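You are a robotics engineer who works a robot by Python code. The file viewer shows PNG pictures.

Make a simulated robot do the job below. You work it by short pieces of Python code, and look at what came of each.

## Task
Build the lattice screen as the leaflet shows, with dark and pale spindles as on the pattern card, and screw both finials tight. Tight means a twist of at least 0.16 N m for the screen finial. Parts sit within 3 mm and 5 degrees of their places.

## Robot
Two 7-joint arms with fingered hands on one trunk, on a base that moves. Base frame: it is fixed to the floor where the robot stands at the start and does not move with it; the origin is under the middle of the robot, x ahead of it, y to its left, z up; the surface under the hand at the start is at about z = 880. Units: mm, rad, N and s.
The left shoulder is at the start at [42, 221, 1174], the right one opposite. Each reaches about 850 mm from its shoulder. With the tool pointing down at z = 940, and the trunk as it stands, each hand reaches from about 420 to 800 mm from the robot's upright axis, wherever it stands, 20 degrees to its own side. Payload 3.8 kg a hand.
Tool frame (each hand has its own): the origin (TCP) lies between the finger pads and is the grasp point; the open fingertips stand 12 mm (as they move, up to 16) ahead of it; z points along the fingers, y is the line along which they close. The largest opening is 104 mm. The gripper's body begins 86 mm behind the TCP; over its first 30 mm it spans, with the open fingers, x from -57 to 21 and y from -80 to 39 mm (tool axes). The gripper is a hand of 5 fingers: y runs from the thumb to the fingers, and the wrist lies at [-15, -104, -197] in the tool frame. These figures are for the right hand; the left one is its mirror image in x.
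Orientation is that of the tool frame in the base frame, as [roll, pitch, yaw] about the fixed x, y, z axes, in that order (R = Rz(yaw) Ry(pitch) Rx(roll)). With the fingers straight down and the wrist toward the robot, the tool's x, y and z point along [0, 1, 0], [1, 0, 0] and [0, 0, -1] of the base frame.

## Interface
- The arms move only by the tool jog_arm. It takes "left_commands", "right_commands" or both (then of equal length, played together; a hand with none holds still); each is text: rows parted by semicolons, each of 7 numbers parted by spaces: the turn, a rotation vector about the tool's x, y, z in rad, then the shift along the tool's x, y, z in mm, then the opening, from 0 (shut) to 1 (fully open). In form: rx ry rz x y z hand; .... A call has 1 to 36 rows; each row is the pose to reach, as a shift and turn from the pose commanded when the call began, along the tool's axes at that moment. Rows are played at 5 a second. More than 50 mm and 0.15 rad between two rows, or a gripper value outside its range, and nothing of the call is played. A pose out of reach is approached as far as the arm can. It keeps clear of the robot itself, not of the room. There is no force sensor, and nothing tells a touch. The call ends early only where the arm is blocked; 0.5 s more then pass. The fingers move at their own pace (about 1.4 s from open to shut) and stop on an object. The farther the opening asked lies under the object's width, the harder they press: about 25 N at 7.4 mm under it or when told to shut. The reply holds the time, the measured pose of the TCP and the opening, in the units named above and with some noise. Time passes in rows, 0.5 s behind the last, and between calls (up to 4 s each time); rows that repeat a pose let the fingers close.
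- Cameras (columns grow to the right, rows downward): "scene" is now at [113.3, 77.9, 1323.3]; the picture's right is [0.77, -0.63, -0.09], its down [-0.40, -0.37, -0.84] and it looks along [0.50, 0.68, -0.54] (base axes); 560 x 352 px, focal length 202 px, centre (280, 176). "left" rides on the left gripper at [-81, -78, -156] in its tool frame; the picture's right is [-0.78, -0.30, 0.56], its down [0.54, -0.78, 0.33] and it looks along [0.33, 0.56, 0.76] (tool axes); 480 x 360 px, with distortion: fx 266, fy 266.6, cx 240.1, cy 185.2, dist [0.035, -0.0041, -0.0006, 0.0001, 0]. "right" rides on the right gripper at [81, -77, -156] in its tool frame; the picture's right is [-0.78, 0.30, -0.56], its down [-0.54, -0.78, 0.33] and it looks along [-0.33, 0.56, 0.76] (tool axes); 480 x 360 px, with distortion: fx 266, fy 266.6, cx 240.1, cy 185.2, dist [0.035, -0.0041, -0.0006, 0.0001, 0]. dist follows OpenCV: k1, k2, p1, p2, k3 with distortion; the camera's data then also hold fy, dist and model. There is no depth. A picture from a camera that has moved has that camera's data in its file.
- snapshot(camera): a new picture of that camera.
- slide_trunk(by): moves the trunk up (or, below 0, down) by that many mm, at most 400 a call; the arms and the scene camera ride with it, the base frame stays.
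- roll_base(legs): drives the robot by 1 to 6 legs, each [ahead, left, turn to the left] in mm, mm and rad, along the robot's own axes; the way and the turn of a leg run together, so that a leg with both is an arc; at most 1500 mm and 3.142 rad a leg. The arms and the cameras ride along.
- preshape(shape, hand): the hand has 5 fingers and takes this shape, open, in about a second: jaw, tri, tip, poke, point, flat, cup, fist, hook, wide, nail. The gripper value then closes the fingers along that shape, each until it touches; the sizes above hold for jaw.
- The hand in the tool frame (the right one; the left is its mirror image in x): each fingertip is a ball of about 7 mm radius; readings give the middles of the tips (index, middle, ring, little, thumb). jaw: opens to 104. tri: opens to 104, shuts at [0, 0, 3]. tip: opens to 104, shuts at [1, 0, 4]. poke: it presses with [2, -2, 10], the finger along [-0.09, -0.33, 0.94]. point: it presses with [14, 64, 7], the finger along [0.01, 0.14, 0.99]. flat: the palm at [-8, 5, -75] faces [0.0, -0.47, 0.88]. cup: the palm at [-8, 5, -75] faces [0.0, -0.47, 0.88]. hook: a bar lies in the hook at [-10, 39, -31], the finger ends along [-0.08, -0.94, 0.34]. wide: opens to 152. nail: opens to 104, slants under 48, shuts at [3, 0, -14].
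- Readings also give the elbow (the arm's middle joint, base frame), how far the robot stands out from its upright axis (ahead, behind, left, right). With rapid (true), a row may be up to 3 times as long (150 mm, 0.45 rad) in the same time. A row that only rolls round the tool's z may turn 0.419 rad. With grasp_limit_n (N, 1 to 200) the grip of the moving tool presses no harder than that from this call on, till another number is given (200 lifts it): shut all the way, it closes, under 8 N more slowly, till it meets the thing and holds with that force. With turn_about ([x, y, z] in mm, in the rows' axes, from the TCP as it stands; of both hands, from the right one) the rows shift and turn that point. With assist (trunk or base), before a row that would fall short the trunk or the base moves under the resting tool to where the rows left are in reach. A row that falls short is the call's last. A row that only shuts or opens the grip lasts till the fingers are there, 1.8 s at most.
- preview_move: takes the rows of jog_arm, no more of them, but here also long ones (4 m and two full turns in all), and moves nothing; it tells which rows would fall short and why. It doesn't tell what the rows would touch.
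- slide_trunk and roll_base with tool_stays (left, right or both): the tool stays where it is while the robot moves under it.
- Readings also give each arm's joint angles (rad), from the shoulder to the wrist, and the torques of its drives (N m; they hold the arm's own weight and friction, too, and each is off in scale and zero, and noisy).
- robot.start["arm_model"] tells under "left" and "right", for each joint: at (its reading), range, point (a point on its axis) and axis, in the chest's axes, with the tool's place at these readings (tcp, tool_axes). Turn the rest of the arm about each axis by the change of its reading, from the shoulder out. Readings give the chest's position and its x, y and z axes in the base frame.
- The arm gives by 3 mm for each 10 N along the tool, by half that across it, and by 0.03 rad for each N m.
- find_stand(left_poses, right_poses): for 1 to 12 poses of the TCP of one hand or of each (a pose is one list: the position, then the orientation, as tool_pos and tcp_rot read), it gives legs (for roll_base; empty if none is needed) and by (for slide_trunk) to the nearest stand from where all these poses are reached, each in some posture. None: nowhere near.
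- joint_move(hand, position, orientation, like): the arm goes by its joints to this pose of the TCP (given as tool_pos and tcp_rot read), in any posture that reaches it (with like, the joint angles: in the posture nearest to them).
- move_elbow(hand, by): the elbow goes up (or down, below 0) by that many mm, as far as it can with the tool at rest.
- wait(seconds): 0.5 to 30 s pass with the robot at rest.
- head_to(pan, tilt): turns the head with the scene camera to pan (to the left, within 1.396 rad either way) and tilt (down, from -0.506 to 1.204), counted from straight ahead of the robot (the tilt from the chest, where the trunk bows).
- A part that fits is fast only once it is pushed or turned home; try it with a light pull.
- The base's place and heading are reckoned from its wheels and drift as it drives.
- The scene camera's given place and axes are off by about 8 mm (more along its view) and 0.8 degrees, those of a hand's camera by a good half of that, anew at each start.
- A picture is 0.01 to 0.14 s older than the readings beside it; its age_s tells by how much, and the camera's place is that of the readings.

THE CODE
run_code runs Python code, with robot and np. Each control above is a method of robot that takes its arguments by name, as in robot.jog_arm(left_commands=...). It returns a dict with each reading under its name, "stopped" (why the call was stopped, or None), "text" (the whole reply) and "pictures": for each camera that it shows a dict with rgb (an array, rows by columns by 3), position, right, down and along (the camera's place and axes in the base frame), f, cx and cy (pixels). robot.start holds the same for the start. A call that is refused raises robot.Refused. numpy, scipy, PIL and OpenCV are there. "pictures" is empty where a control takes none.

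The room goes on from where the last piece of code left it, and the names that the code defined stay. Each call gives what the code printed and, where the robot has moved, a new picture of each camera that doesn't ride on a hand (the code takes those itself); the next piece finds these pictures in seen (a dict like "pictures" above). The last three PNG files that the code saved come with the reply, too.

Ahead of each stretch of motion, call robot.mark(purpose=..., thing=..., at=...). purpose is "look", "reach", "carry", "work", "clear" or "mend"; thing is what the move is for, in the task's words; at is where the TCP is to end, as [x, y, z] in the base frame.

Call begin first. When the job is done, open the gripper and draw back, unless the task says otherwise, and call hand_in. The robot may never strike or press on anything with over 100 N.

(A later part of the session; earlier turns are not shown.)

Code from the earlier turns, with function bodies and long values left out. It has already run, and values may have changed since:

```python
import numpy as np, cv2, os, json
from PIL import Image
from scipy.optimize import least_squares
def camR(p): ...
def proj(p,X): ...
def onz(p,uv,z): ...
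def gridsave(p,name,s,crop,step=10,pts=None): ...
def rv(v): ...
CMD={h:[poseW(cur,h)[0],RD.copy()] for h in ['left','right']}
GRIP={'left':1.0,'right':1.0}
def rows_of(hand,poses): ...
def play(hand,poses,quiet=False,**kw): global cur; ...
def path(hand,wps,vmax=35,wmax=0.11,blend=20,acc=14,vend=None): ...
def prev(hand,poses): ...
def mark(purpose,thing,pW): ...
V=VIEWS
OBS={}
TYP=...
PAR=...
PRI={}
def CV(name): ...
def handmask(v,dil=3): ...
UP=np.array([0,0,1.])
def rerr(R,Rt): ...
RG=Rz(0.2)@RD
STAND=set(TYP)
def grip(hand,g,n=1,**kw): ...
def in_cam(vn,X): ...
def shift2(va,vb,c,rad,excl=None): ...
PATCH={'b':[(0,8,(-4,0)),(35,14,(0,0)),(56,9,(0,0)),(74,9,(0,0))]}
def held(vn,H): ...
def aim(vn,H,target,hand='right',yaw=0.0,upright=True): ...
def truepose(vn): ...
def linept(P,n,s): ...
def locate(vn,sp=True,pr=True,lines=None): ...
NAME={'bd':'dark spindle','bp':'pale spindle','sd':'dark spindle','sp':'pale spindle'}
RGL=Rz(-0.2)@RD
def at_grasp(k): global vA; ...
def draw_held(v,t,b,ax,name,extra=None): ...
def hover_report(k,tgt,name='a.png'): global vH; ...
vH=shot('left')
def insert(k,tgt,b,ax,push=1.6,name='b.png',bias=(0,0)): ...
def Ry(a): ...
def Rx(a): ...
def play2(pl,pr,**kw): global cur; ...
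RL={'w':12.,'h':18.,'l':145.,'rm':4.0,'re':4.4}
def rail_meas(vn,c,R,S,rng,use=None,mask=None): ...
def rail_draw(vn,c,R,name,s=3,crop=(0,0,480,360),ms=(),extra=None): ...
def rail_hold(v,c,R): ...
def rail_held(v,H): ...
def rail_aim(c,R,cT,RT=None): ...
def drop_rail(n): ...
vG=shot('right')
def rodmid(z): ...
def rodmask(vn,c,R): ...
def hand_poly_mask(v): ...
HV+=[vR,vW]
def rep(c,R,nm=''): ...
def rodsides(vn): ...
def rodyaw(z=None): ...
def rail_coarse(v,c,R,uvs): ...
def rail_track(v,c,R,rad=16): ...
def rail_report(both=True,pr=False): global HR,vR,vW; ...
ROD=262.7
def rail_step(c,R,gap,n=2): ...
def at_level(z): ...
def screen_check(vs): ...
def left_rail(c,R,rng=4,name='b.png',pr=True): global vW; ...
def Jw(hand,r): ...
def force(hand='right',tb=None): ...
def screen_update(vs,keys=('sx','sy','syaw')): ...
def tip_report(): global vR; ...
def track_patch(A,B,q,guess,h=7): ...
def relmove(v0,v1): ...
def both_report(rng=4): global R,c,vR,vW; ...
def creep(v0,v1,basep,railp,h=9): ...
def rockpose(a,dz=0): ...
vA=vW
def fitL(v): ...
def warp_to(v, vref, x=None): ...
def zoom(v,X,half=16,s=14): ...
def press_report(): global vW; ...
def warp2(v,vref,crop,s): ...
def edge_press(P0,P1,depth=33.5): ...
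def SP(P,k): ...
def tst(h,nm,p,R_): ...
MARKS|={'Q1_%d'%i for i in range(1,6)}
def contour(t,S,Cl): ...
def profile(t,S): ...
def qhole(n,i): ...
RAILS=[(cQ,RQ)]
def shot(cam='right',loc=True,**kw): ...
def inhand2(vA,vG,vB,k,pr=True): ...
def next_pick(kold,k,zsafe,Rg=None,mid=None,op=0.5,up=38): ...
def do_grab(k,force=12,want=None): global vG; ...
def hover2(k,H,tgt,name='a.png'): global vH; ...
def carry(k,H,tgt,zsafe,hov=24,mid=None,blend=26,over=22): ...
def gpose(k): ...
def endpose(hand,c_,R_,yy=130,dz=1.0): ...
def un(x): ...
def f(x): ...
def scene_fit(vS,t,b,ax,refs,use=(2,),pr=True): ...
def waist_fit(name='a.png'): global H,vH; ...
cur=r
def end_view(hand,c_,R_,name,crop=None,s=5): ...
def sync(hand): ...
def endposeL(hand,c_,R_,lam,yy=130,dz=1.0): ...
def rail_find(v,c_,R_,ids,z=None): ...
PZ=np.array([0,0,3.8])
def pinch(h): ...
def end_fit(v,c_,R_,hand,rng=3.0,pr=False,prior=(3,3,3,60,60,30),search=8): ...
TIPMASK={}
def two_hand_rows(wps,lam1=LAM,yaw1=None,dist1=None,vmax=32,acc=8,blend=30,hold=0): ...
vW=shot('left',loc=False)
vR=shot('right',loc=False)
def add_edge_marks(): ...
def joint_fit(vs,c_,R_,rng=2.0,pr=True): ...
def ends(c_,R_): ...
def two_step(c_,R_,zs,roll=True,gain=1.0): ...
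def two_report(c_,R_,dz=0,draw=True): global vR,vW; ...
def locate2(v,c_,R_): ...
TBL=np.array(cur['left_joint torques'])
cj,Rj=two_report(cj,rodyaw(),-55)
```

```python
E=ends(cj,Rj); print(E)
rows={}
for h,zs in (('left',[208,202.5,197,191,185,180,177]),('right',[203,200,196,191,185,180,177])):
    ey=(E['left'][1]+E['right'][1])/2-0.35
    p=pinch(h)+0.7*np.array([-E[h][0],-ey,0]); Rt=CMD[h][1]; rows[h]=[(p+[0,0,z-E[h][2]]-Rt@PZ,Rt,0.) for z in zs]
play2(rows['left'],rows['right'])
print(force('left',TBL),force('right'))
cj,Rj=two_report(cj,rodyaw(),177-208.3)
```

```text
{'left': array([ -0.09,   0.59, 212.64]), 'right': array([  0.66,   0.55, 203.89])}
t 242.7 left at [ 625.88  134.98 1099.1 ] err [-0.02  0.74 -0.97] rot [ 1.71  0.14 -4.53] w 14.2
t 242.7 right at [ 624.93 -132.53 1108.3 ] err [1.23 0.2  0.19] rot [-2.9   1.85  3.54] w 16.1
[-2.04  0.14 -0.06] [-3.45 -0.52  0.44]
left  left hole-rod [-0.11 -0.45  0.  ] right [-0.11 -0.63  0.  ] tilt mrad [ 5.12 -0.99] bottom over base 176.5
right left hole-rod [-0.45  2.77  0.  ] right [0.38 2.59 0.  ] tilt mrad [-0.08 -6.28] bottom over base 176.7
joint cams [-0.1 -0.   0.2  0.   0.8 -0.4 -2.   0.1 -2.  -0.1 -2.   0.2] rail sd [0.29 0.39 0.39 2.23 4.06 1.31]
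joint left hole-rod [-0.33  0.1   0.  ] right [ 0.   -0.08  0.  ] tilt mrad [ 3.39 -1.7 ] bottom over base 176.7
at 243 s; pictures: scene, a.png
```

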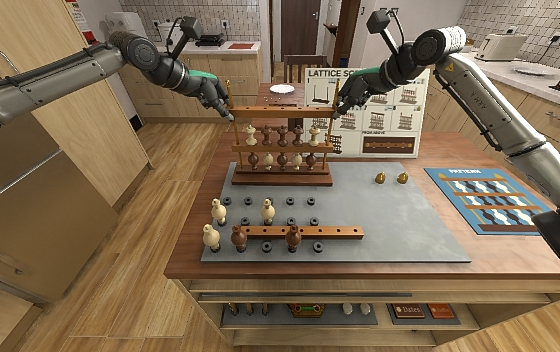

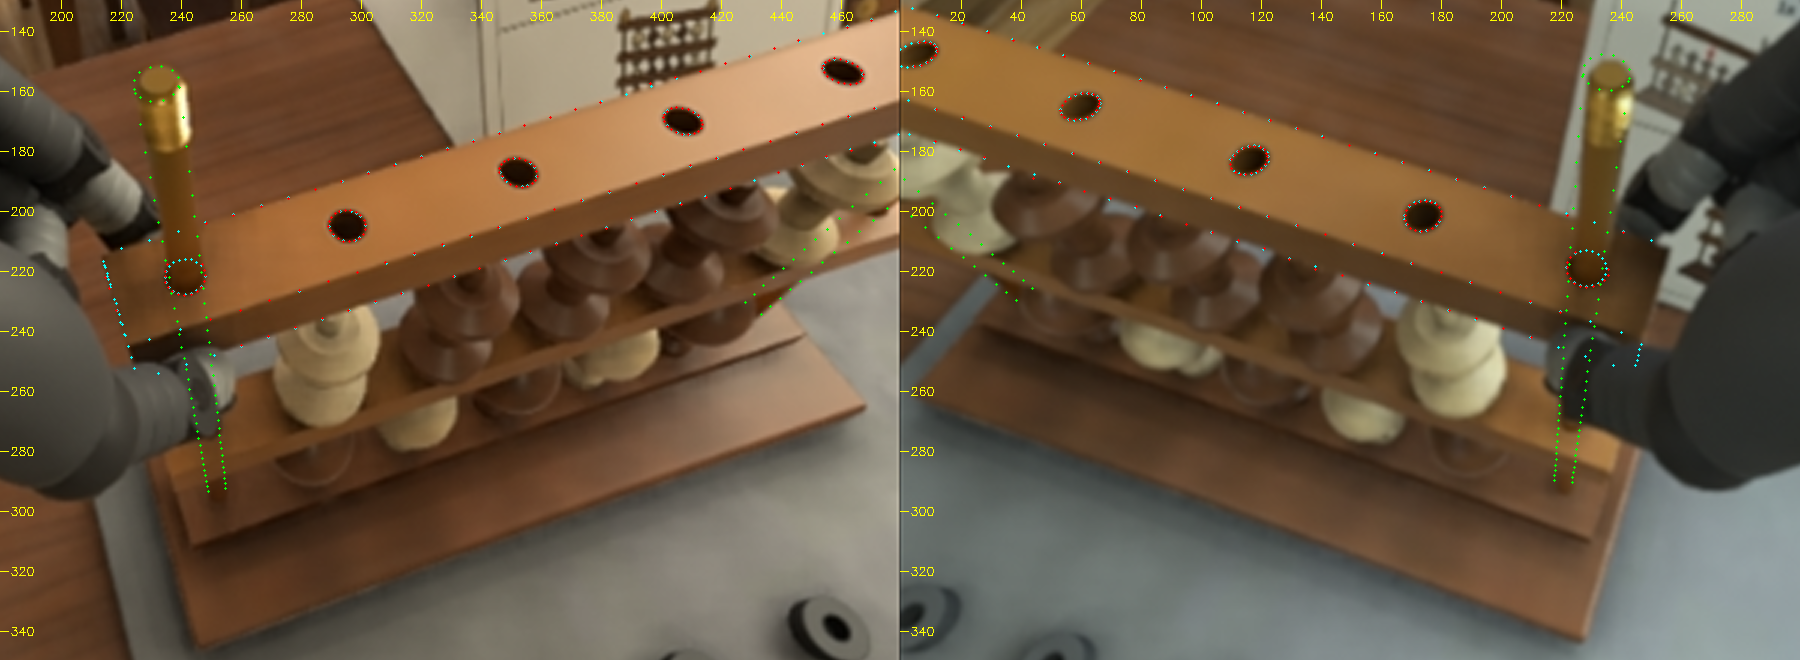

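```python
TBASE=np.array(cur['right_joint torques']); TBL=np.array(cur['left_joint torques'])
two_step(cj,Rj,[173,167,161,156,152,149.5,147,145.3],roll=False,gain=0.7)
print(force('left',TBL),force('right'))
cj,Rj=two_report(cj,rodyaw(),145.5-176.7)
```

```text
t 244.8 left at [ 627.18  134.83 1067.9 ] err [ 1.06  0.59 -0.53] rot [ 3.74  1.82 -1.57] w 14.3
t 244.8 right at [ 624.75 -132.79 1076.  ] err [ 1.05 -0.06 -0.91] rot [-2.9   1.85  3.54] w 16.1
[-2.87  2.05  1.52] [ 2.    0.52 -0.59]
left  left hole-rod [0.42 0.34 0.  ] right [-0.63  0.17  0.  ] tilt mrad [6.65 0.8 ] bottom over base 145.3
right left hole-rod [-0.19  2.17  0.  ] right [-0.48  2.    0.  ] tilt mrad [ 6.72 -5.67] bottom over base 146.4
joint cams [-0.7  0.   0.8 -0.1 -0.   0.3 -2.  -1.  -2.6  0.6 -0.9 -0.3] rail sd [0.28 0.39 0.73 2.22 3.66 1.28]
joint left hole-rod [0.13 0.56 0.  ] right [-0.65  0.39  0.  ] tilt mrad [ 6.95 -0.75] bottom over base 145.8
at 245 s; pictures: scene, a.png
```

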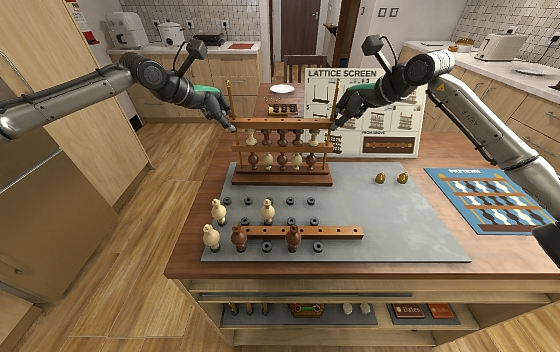

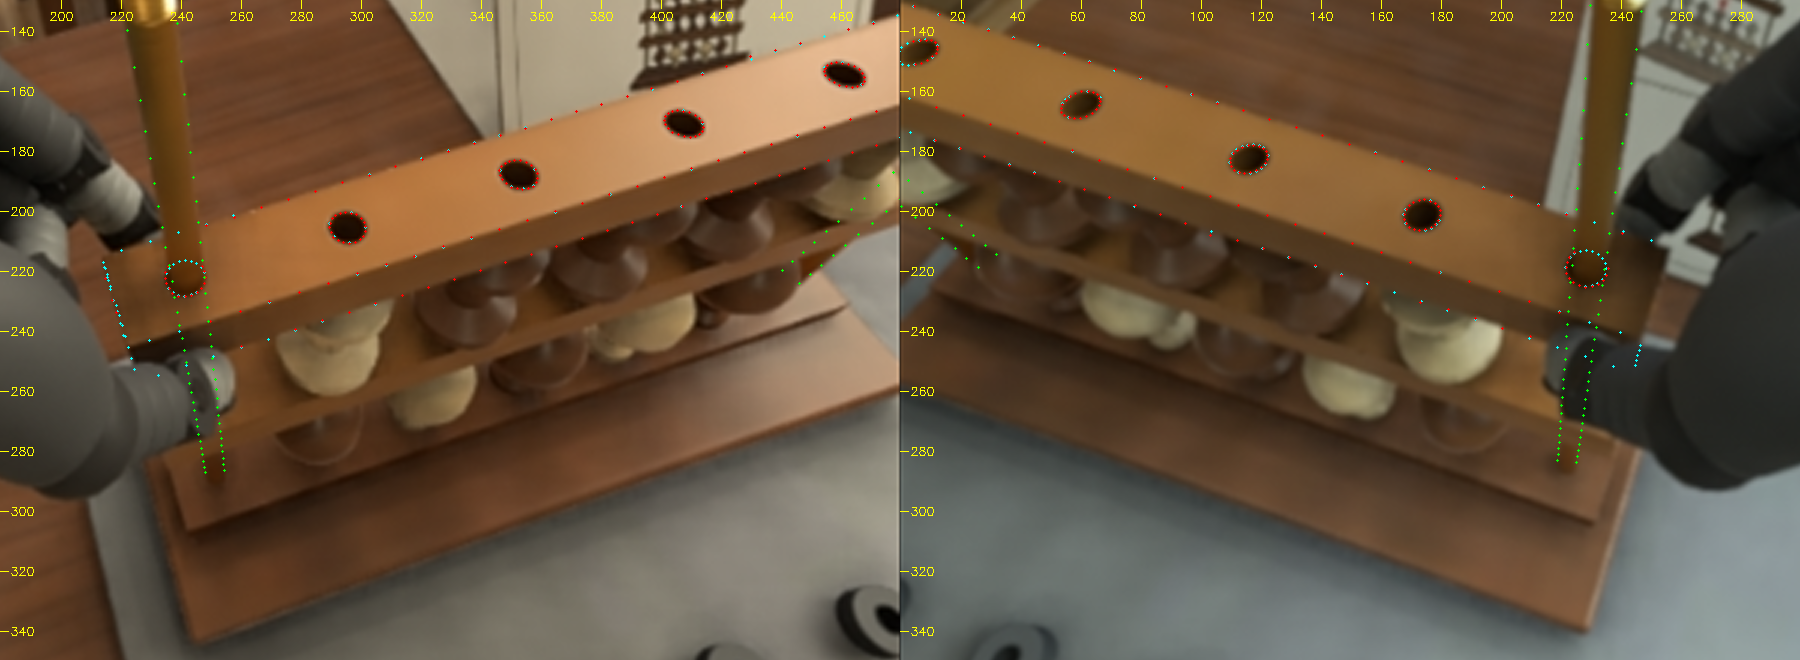

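```python
two_step(cj,Rj,[143,140.5,139],roll=False,gain=0.3)
print(force('left',TBL),force('right'))
cj,Rj=two_report(cj,rodyaw(),140.2-145.8)
vS=shot('scene',loc=False); rail_draw(vS,cj,Rj,'b.png',12,(210,100,365,180));
```

```text
t 245.9 left at [ 626.29  134.97 1063.  ] err [0.2  0.87 1.49] rot [ 2.71  0.13 -2.53] w 14.4
t 245.9 right at [ 623.76 -132.62 1069.8 ] err [-0.13  0.25 -0.37] rot [ 2.14 -0.64  3.97] w 16.2
[-1.62  2.16 -0.9 ] [-0.45 -1.46 -1.98]
left  left hole-rod [-0.11 -0.07  0.  ] right [-0.22 -0.25  0.  ] tilt mrad [4.13 0.1 ] bottom over base 139.5
right left hole-rod [-0.31  2.4   0.  ] right [0.26 2.23 0.  ] tilt mrad [ 4.76 -6.01] bottom over base 141.5
joint cams [ 0.7  0.5 -1.2  0.9  0.9  1.  -2.9 -1.2 -1.5 -0.6 -1.4 -1. ] rail sd [0.28 0.38 0.73 2.22 3.74 1.29]
joint left hole-rod [-0.18  0.24  0.  ] right [-0.09  0.07  0.  ] tilt mrad [ 4.95 -0.84] bottom over base 140.4
at 246 s; pictures: scene, a.png, b.png
```

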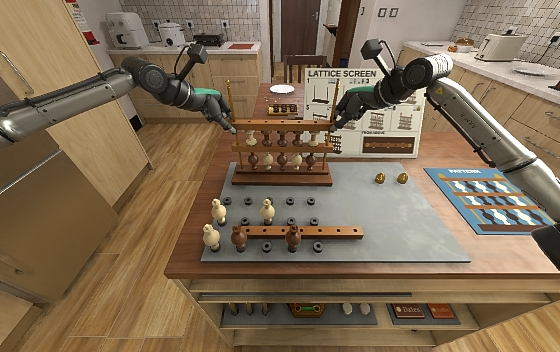

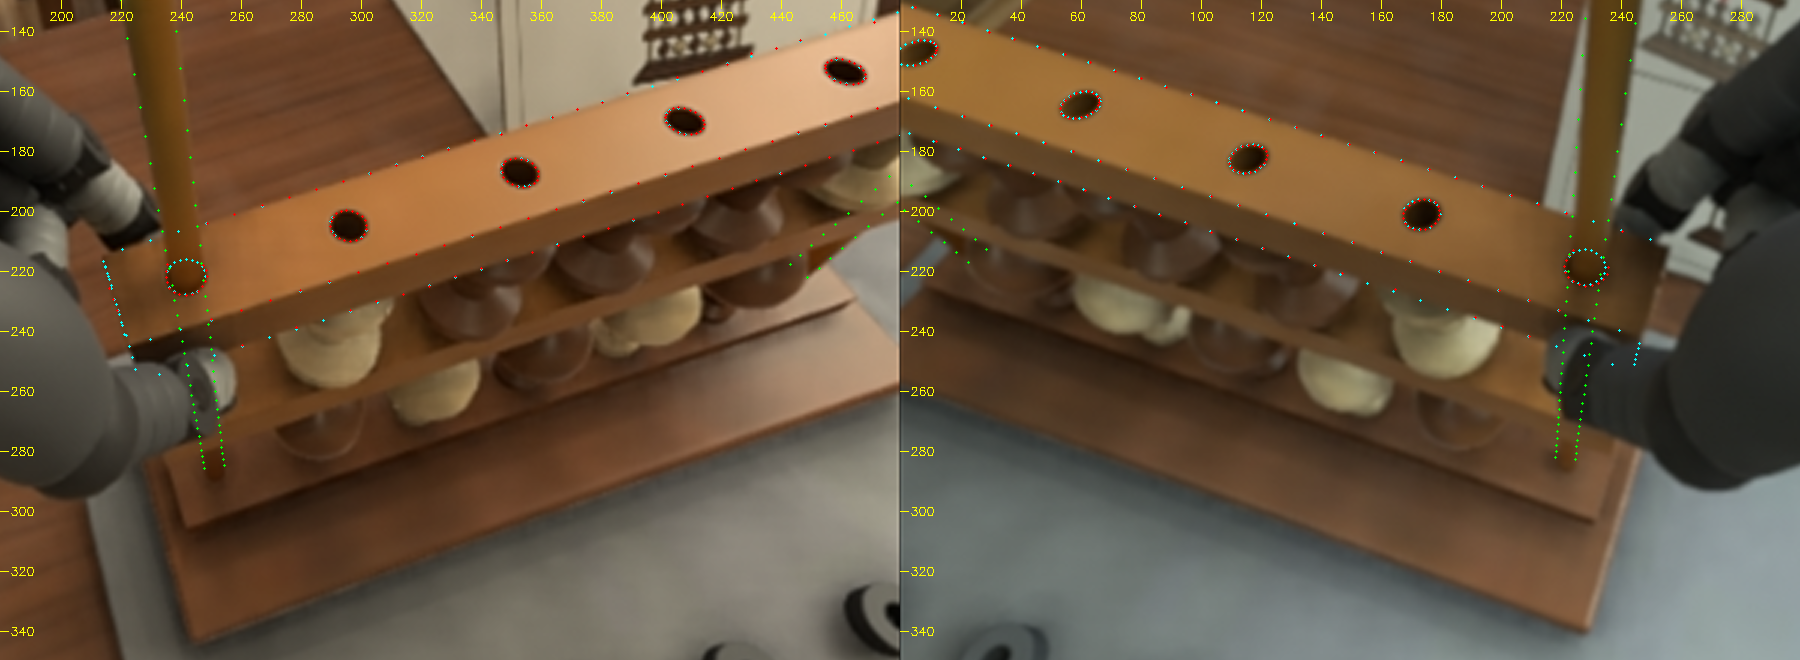

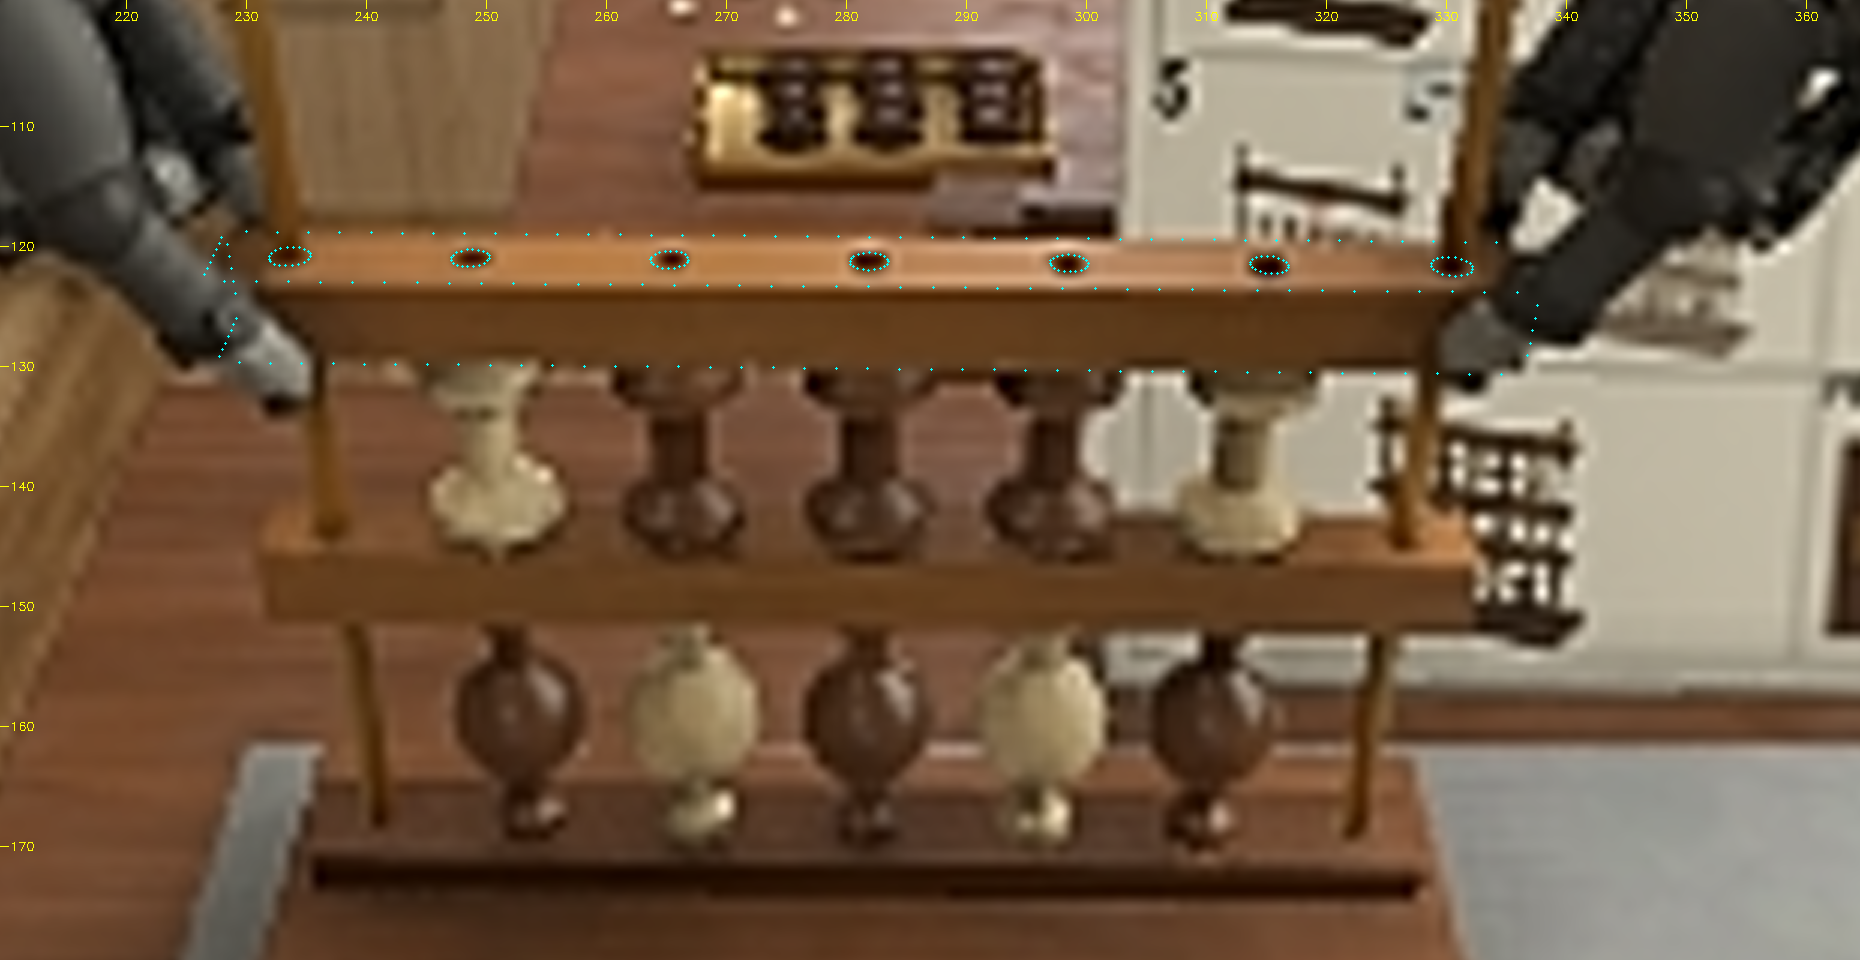

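```python
cQ2=cj.copy(); RQ2=rodyaw(); RAILS.append((cQ2,RQ2))
for k,v_,s_ in (('Q2x',-0.1,.4),('Q2y',0,.4),('Q2a',0,3),('Q2z',160.2,.3)): PAR[k]=v_; PRI[k]=(v_,s_)
pl0,Rl0=CMD['left'][0].copy(),CMD['left'][1].copy(); pr0,Rr0=CMD['right'][0].copy(),CMD['right'][1].copy()
mark('clear','rail',pr0+[0,-40,20])
play2([(pl0,Rl0,0.42)],[(pr0,Rr0,0.42)])
PPARK=np.array([480,420,1080.]); G=gpose('B4'); p1=G+[0,0,92]
rl=path('left',[(pl0+[0,42,22],Rl0),((545,260,1090),Rl0),(PPARK,RGL)],vmax=34,acc=10,blend=20)
rr=path('right',[(pr0+[0,-42,22],Rr0),((530,-172,1092),Rr0),((470,60,1060),RG),(p1,RG)],vmax=38,acc=10,blend=20)
t=robot.preview_move(left_commands=rows_of('left',rl+[rl[-1]]*(len(rr)-len(rl))),right_commands=rows_of('right',rr))['text']; assert t.startswith('every'),t
play2(rl,rr)
mark('reach',NAME['bp'],G)
r=robot.preshape(shape='tri',hand='right'); cur=r; GRIP['right']=1.0; HAND='right'
MARKS|={'Q2_%d'%i for i in range(1,6)}
v=shot('right'); HV.append(v)
gridsave(V[v],'a.png',2.5,(0,0,480,360),20,proj(CV(v),np.array([SP(PAR,k) for (w,k) in OBS if w==v])));
```

```text
t 247.6 left at [ 626.96  134.78 1061.7 ] err [0.88 0.69 0.19] rot [ 2.71  0.13 -2.53] w 42.7
t 247.6 right at [ 625.16 -132.07 1069.4 ] err [ 1.26  0.8  -0.77] rot [-1.93  4.43  2.1 ] w 43.4
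t 251.3 left at [ 479.27  420.55 1079.5 ] err [-0.73  0.55 -0.5 ] rot [-3.41  3.33  2.2 ] w 42.7
t 251.3 right at [ 439.22  154.98 1028.3 ] err [0.91 0.24 0.17] rot [-0.12  0.58 -2.8 ] w 43.7
r158 n 22 med 0.10 [-0.79 -0.67 -1.95  1.4  -0.88  0.23] out []
at 252 s; pictures: scene, a.png
```

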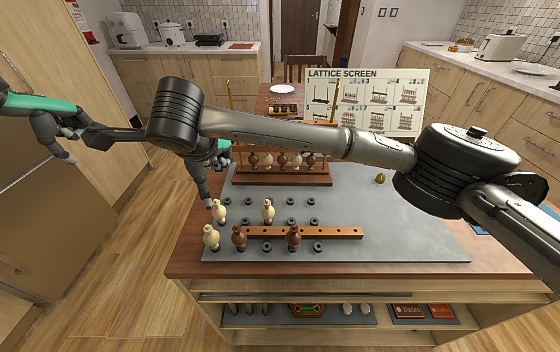

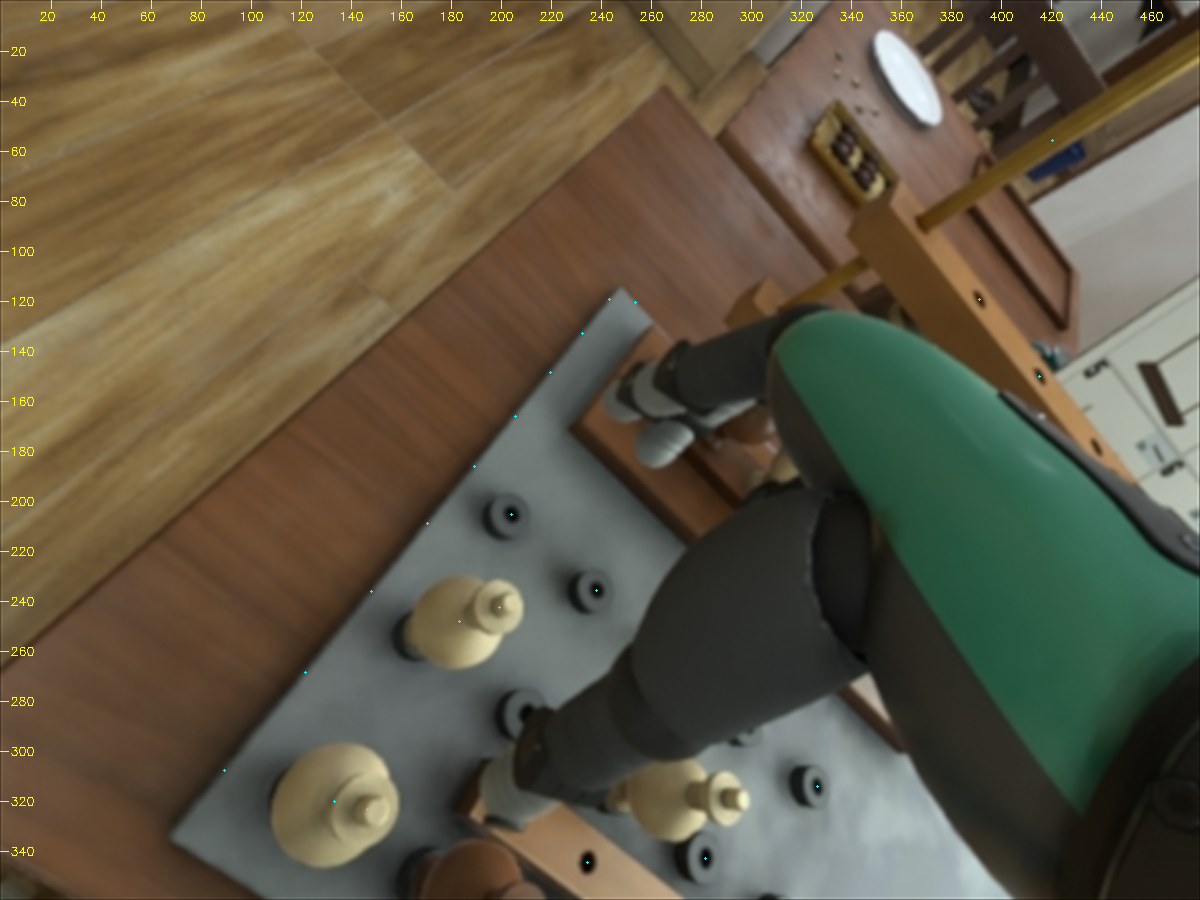

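```python
play('right',[(G+[0,0,z],RG,g) for z,g in ((88,.5),(80,.5),(68,.5),(50,.5),(30,.5),(14,.5),(4,.5),(0,.5))])
d=at_grasp('B4'); print([cur[HAND+'_fingertips'][i] for i in (0,1,4)])
draw_held(vA,'b',np.array([PAR['B4x'],PAR['B4y'],PAR['zh']]),UP,'a.png')
```

```text
t 254.3 right at [438.16 153.41 935.1 ] err [-0.15 -1.33 -1.03] rot err mrad [ 1.84  0.98 -2.8 ] w 51.7
r159 n 16 med 0.15 [-1.08  0.65 -0.4  -0.06 -1.08 -0.11] out ['L:ML:-240', 'cA40']
B4 in tool [-0.28 -1.56  2.05] track [ 0.15  0.18 -1.66] seen
[[9.7, 32.7, 4.8], [-9.0, 32.8, 3.8], [0.3, -33.8, 2.7]]
at 254 s; pictures: scene, a.png
```

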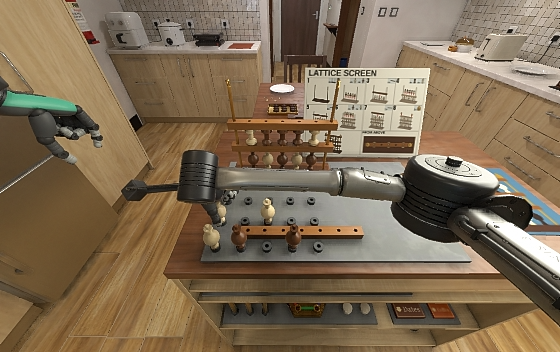

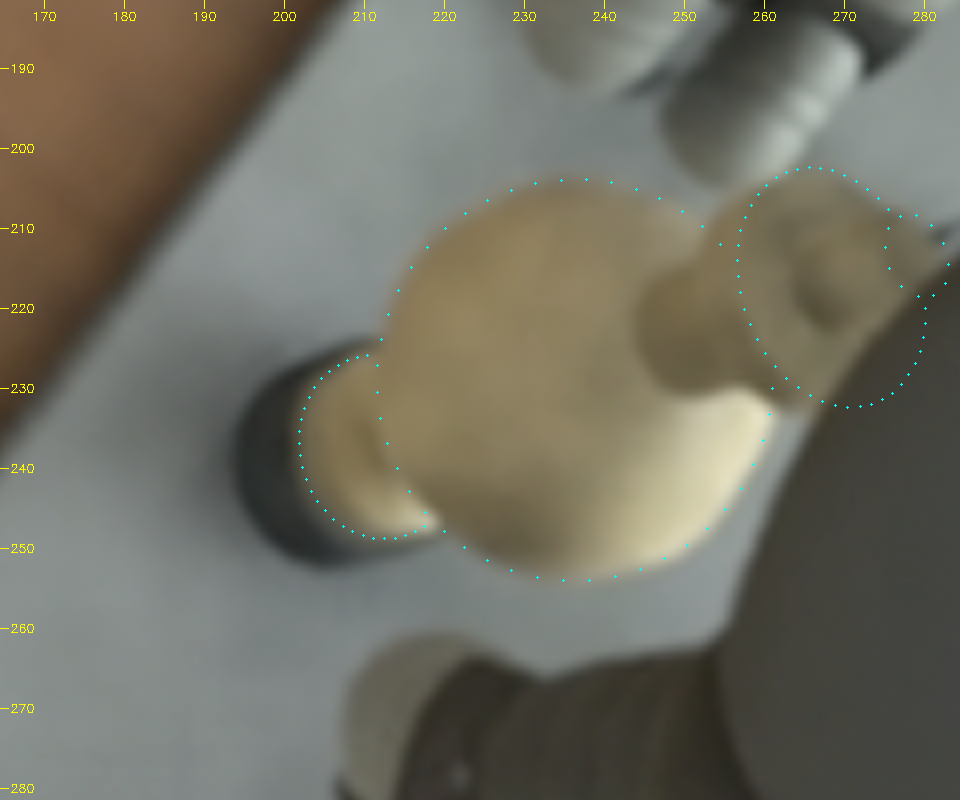

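```python
H=do_grab('B4',want=(0,-1.3,2.5))
MARKS.discard('Q2_1'); tgt=qhole(2,1)
b,ax=carry('B4',H,tgt,1040,mid=[(545,88,1152)],over=18,hov=22)
gridsave(V[vH],'b.png',2.5,(0,0,480,360),20,proj(CV(vH),np.array([SP(PAR,k) for (w,k) in OBS if w==vH])));
```

```text
t 256.2 right at [438.16 153.41 935.4 ] err [-0.15 -1.33 -0.73] rot err mrad [ 1.84  0.98 -2.8 ] w 24.3
corr [0. 0. 0.] [[9.0, 19.0, 3.9], [-9.1, 19.4, 4.8], [-0.1, -22.4, 3.3]]
in grip: foot [0.18 1.94 0.  ] lean [ 42.36 -46.35] n 44
t 259.9 right at [ 624.82   90.85 1137.4 ] err [0.49 0.49 0.37] rot err mrad [ 1.27 -2.04  0.19] w 25.6
r161 n 19 med 0.05 [-0.1  -0.56 -0.46  0.07 -1.15 -0.89] out []
since grip [[1.67, 0.68], [0.05, -0.84], [-0.2, -0.33], [-0.61, -0.98]] 
 rigid [ 0.76  0.93 21.78] [-1.57 -0.79] 
 patch [ 1.46  0.34 21.78] [-19.11  -3.08] 
 edge  [ 2.09 -0.85 21.79] [-35.33  41.59]
at 260 s; pictures: scene, c.png, a.png, b.png
```

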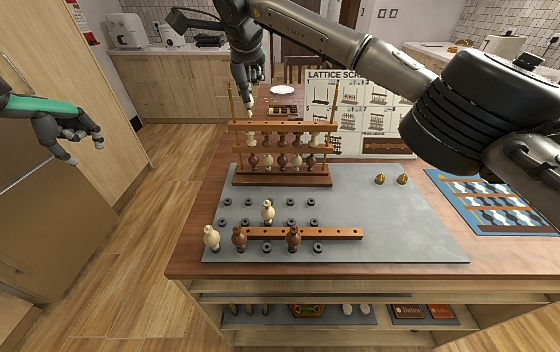

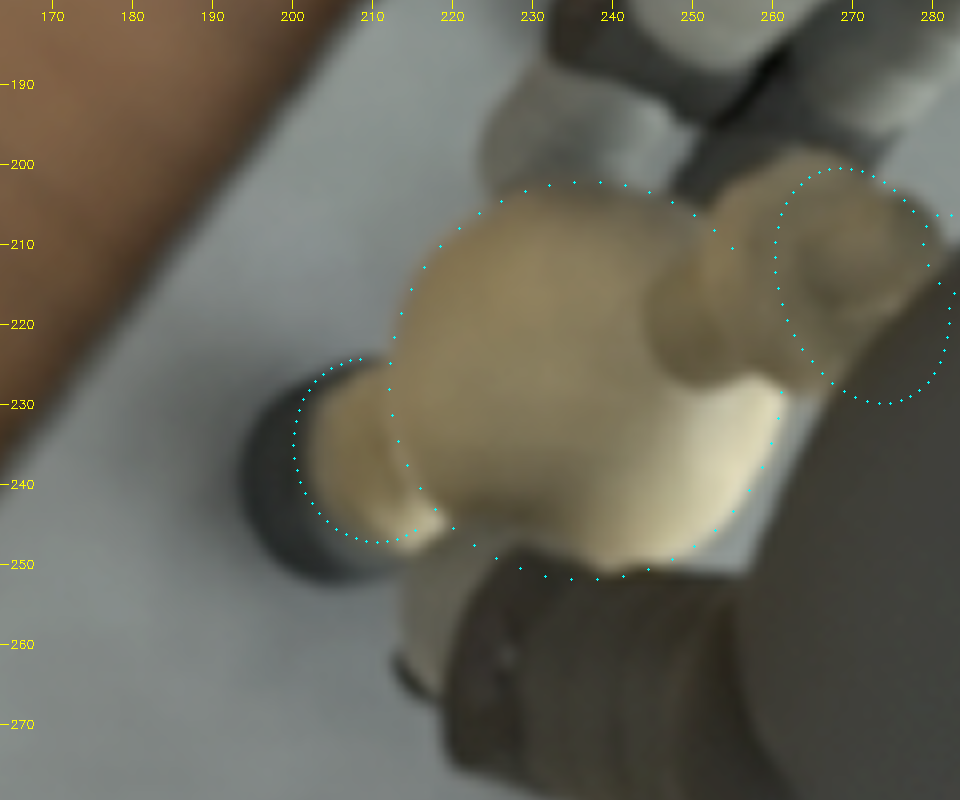

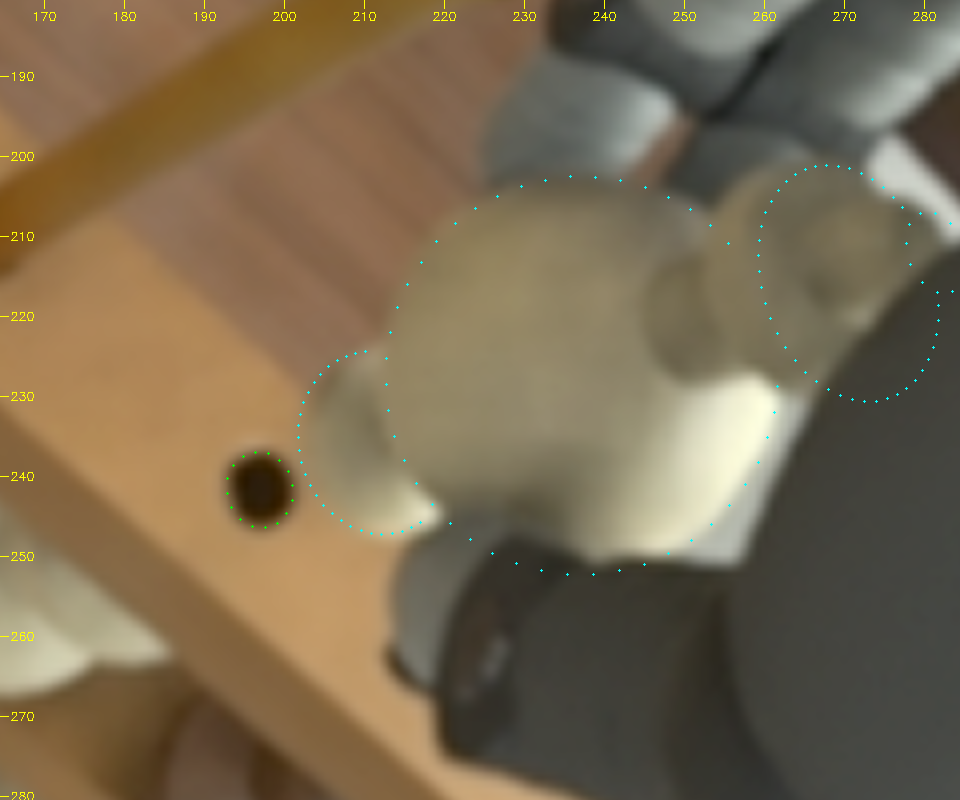

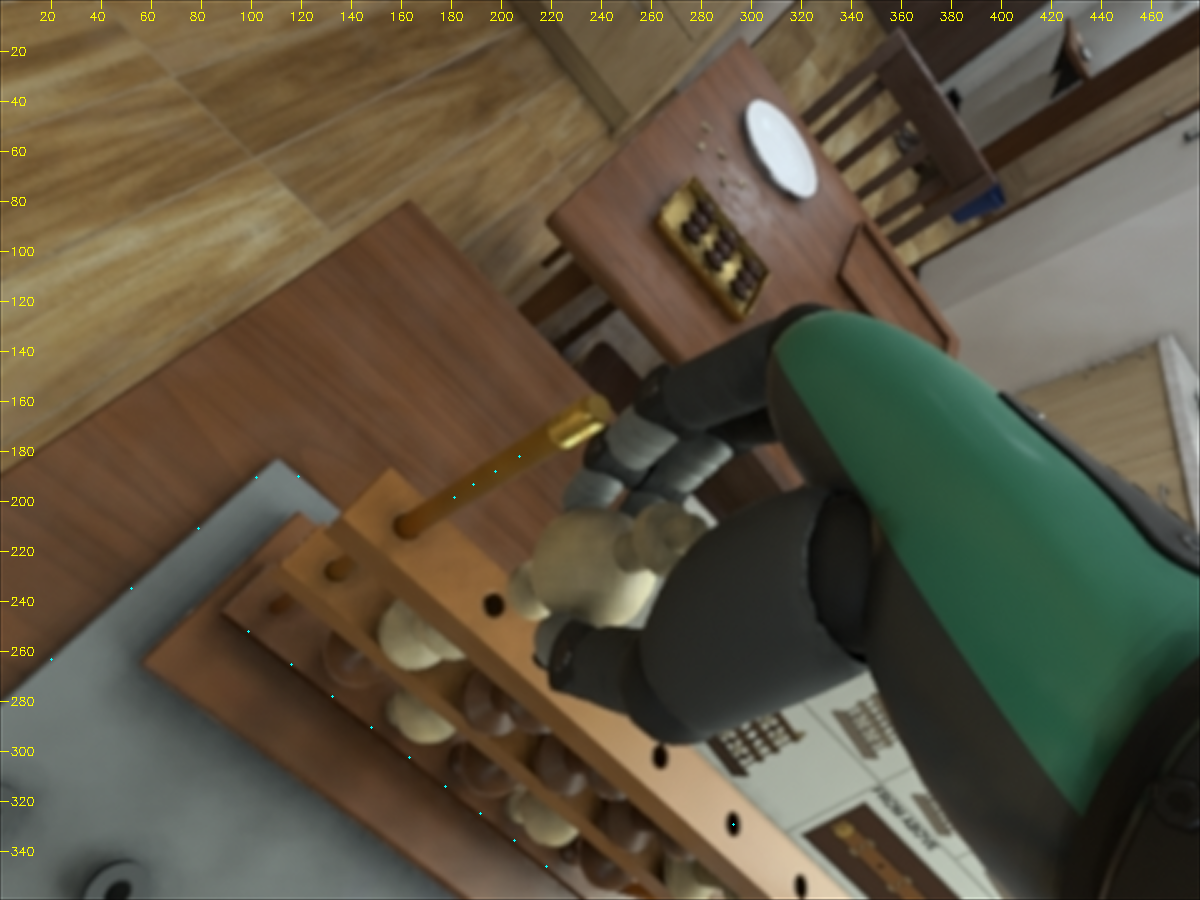

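```python
b,ax=hover_report('B4',tgt); print(b-tgt,ax[:2]*1000)
```

```text
r162 n 19 med 0.05 [-0.05 -0.6  -0.42  0.06 -1.18 -0.9 ] out []
grip [[-0.01, -0.15], [1.89, 1.05], [1.68, 1.09], [1.6, 0.81]] since [[1.58, 0.64], [0.01, -0.84], [-0.21, -0.31], [-0.52, -0.81]] -> foot [-0.14 -0.86] lean mrad [25.12 18.82]
r162 foot-hole [ 0.55 -1.87 22.24] lean [-19.7   63.94]
target hole seen at [ 0.05 -0.08  0.  ]
edge fit [ 1.64 -0.8  22.24] [-31.47  49.77]
[ 1.1  -1.34 22.24] [-25.59  56.86]
at 260 s; pictures: a.png
```

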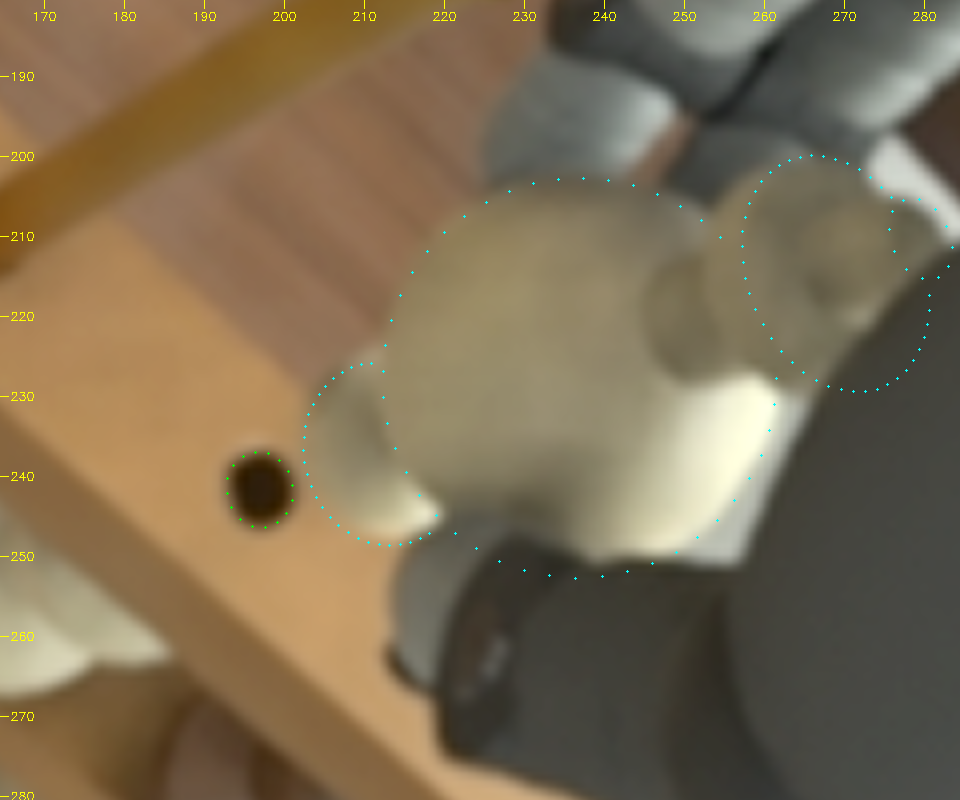

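```python
def inhand2(vA,vG,vB,k,pr=True):
    t=TYP[k][0]; b=np.array([PAR[k+'x'],PAR[k+'y'],PAR['zh']]); cam=CV(vA); Z=[];D1=[];D2=[]
    ex=handmask(V[vA],5)|handmask(V[vG],5); sg=np.array([1 if V[vA]['cam']=='right' else -1,1])
    for z,rad,o in PATCH[t]:
        o=sg*o; c=proj(cam,b+UP*z); s=shift2(vA,vG,c+o,rad,ex); s2=shift2(vG,vB,c+o+s,rad,ex) if vB!=vG else np.zeros(2)
        Z.append(z); X=onz(cam,c+s,b[2]+z); D1.append((X-(b+UP*z))[:2]); D2.append((onz(cam,c+s+s2,b[2]+z)-X)[:2])
    Z=np.array(Z);D1=np.array(D1);D2=np.array(D2); A=np.c_[np.ones(len(Z)),Z/50]; Dm=D1+D2
    co=np.array([least_squares(lambda x:A@x-Dm[:,j],np.linalg.lstsq(A,Dm[:,j],rcond=None)[0],loss='soft_l1',f_scale=0.3).x for j in (0,1)]).T; co[1]/=50
    if pr: print('grip',D1.round(2).tolist(),'since',D2.round(2).tolist(),'-> foot',co[0],'lean mrad',co[1]*1000)
    base=b+np.r_[co[0],0]; ax=np.r_[co[1],1]; ax/=np.linalg.norm(ax)
    return in_cam(vA,base),ax@camR(cam)
b1,a1=held(vH,inhand2(vA,vG,vH,'B4')); print(b1-tgt,a1[:2]*1000)
b=tgt+[2.0,-0.7,22.2]; ax=np.array([-.042,.045,1]); ax/=np.linalg.norm(ax)
print(insert('B4',tgt,b,ax))
```

```text
grip [[-0.01, -0.15], [1.89, 1.05], [1.68, 1.09], [1.6, 0.81]] since [[1.58, 0.64], [0.01, -0.84], [-0.21, -0.31], [-0.52, -0.81]] -> foot [1.72 0.49] lean mrad [-6.   -4.44]
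[ 2.42 -0.52 22.26] [-50.75  40.62]
t 261.4 right at [ 622.35   89.78 1113.6 ] err [-1.62  0.46  0.29] rot err mrad [ 1.56 -0.14  2.18] w 25.4
r163 n 17 med 0.07 [-0.06 -0.86 -1.74 -0.28 -0.38  0.45] out []
r163 foot-hole rigid [-0.52 -0.36 -0.37] refit [-0.13 -0.52 -0.17] lean [-5.57 -1.95]
[-0.13 -0.52 -0.17]
at 261 s; pictures: scene, b.png
```

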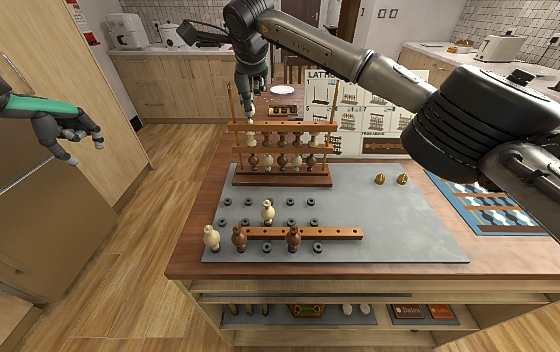

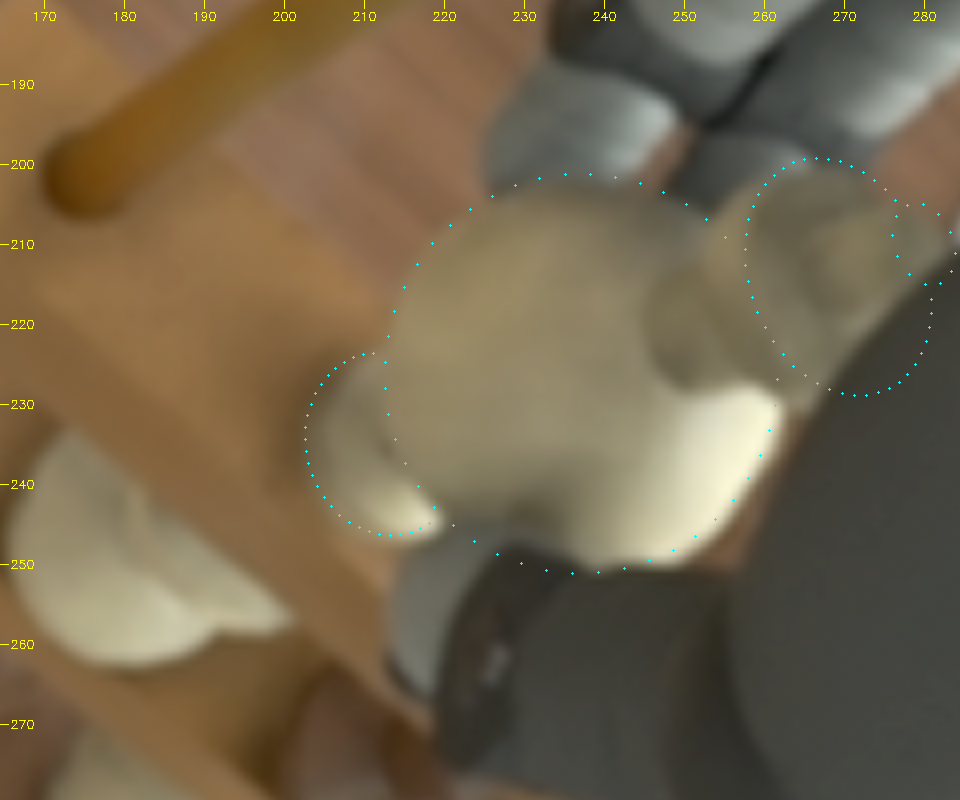

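```python
def gpose(k): return np.array([PAR[k+'x']+(1.2 if k[0]=='A' else 0.3),PAR[k+'y']+0.6,PAR['zball']+4.2])
def grab_ball(k,want=(0,-0.1,2.6),tol=(1.6,1.5,1.8)):
    global vG
    p,R_=truepose(vA); e=(SP(PAR,'c%s0'%k)-p)@R_-want
    if (np.abs(e)>tol).any():
        play(HAND,[(CMD[HAND][0]+R_@e,CMD[HAND][1],GRIP[HAND])]); at_grasp(k)
    grip(HAND,0.0,grasp_limit_n=12); print([cur[HAND+'_fingertips'][i] for i in (0,1,4)])
    STAND.discard(k); vG=shot(HAND,pr=False); H=inhand2(vA,vG,vG,k); b,ax=held(vG,H); draw_held(vG,'b',b,ax,'c.png'); return H
def carry_ball(k,H,tgt,zsafe,mid=None,hov=22,over=18):
    pT,RT=aim(vG,H,tgt+[0,0,hov],HAND,upright=False); p0,R0=CMD[HAND][0].copy(),CMD[HAND][1].copy()
    rows=path(HAND,[(np.r_[p0[:2],zsafe],R0)]+[(np.array(m_,float),RT) for m_ in (mid or [])]+[(np.r_[pT[:2],pT[2]+over],RT),(pT,RT)],vmax=34,acc=9,blend=26)
    t=prev(HAND,rows); assert t.startswith('every row'),t
    mark('carry',NAME[TYP[k]],pT-[0,0,hov]); play(HAND,rows); MARKS.add('h'+k)
    return hover_report(k,tgt)
next_pick('B4','A3',1035,up=70,op=0.5)
```

```text
STOPPED stopped in row 9 (right hand): the arm was blocked; the commanded pose is now the measured one
clock: 265.3
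left_tool_pos: [223.9, 971.2, 1077.7]
left_tcp_rot: [-3.134, 0.003, 1.642]
left_grip_width: 42.7
left_shape: tip
left_fingertips: [[-0.6, 28.7, 4.2], [8.1, -3.8, -46.6], [25.1, -6.9, -56.6], [35.4, -8.2, -62.5], [0.1, -30.3, 3.0]]
left_joint angles: [1.573, 1.559, -1.229, 1.822, 1.588, -1.168, 0.075]
left_joint torques: [6.79, 1.67, 9.62, -0.22, 0.02, 0.48, -0.04]
left_elbow: [-202.3, 947.3, 1197.7]
right_tool_pos: [348.1, 667.0, 1144.2]
right_tcp_rot: [3.067, 0.002, 2.043]
right_grip_width: 49.3
right_shape: tri
right_fingertips: [[9.0, 33.0, 3.6], [-8.5, 34.5, 5.6], [-24.8, -7.0, -55.7], [-37.3, -8.2, -61.9], [0.4, -34.4, 3.2]]
right_joint angles: [1.857, 0.206, -1.365, 1.562, -2.049, 1.518, -2.011]
right_joint torques: [15.36, 1.29, 8.82, -0.28, -0.65, -0.28, -0.15]
right_elbow: [245.0, 277.6, 1251.7]
right joints allow a turn about the tool's z of: [1.396, -0.698]
trunk travel left (down, up): [-268.0, 188.0]
robot x, y, heading: [-134.6, 436.5, 0.272]
stands out: [590.0, 359.0, 572.0, 319.0]
chest position: [-130.7, 437.0, 1193.1]
chest axes: [[0.9585, 0.2672, -0.0999], [-0.2686, 0.9633, -0.0006], [0.096, 0.0274, 0.995]]
head pan, tilt: [0.0, 0.618]
stopped in row 9 (right hand): the arm was blocked; the commanded pose is now the measured one
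t 265.3 right at [ 521.65   94.19 1144.2 ] err [152.64  -0.07 207.57] rot err mrad [ 12.9  -73.5    1.28] w 49.3
r164 n 22 med 0.08 [-0.73 -1.3  -1.14  0.04 -0.13  0.41] out []
A3 in tool [  29.11 -161.33  203.99] track [147.38  -0.17 211.11] NOT SEEN
[[9.0, 33.0, 3.6], [-8.5, 34.5, 5.6], [0.4, -34.4, 3.2]]
at 266 s; pictures: scene, a.png
```

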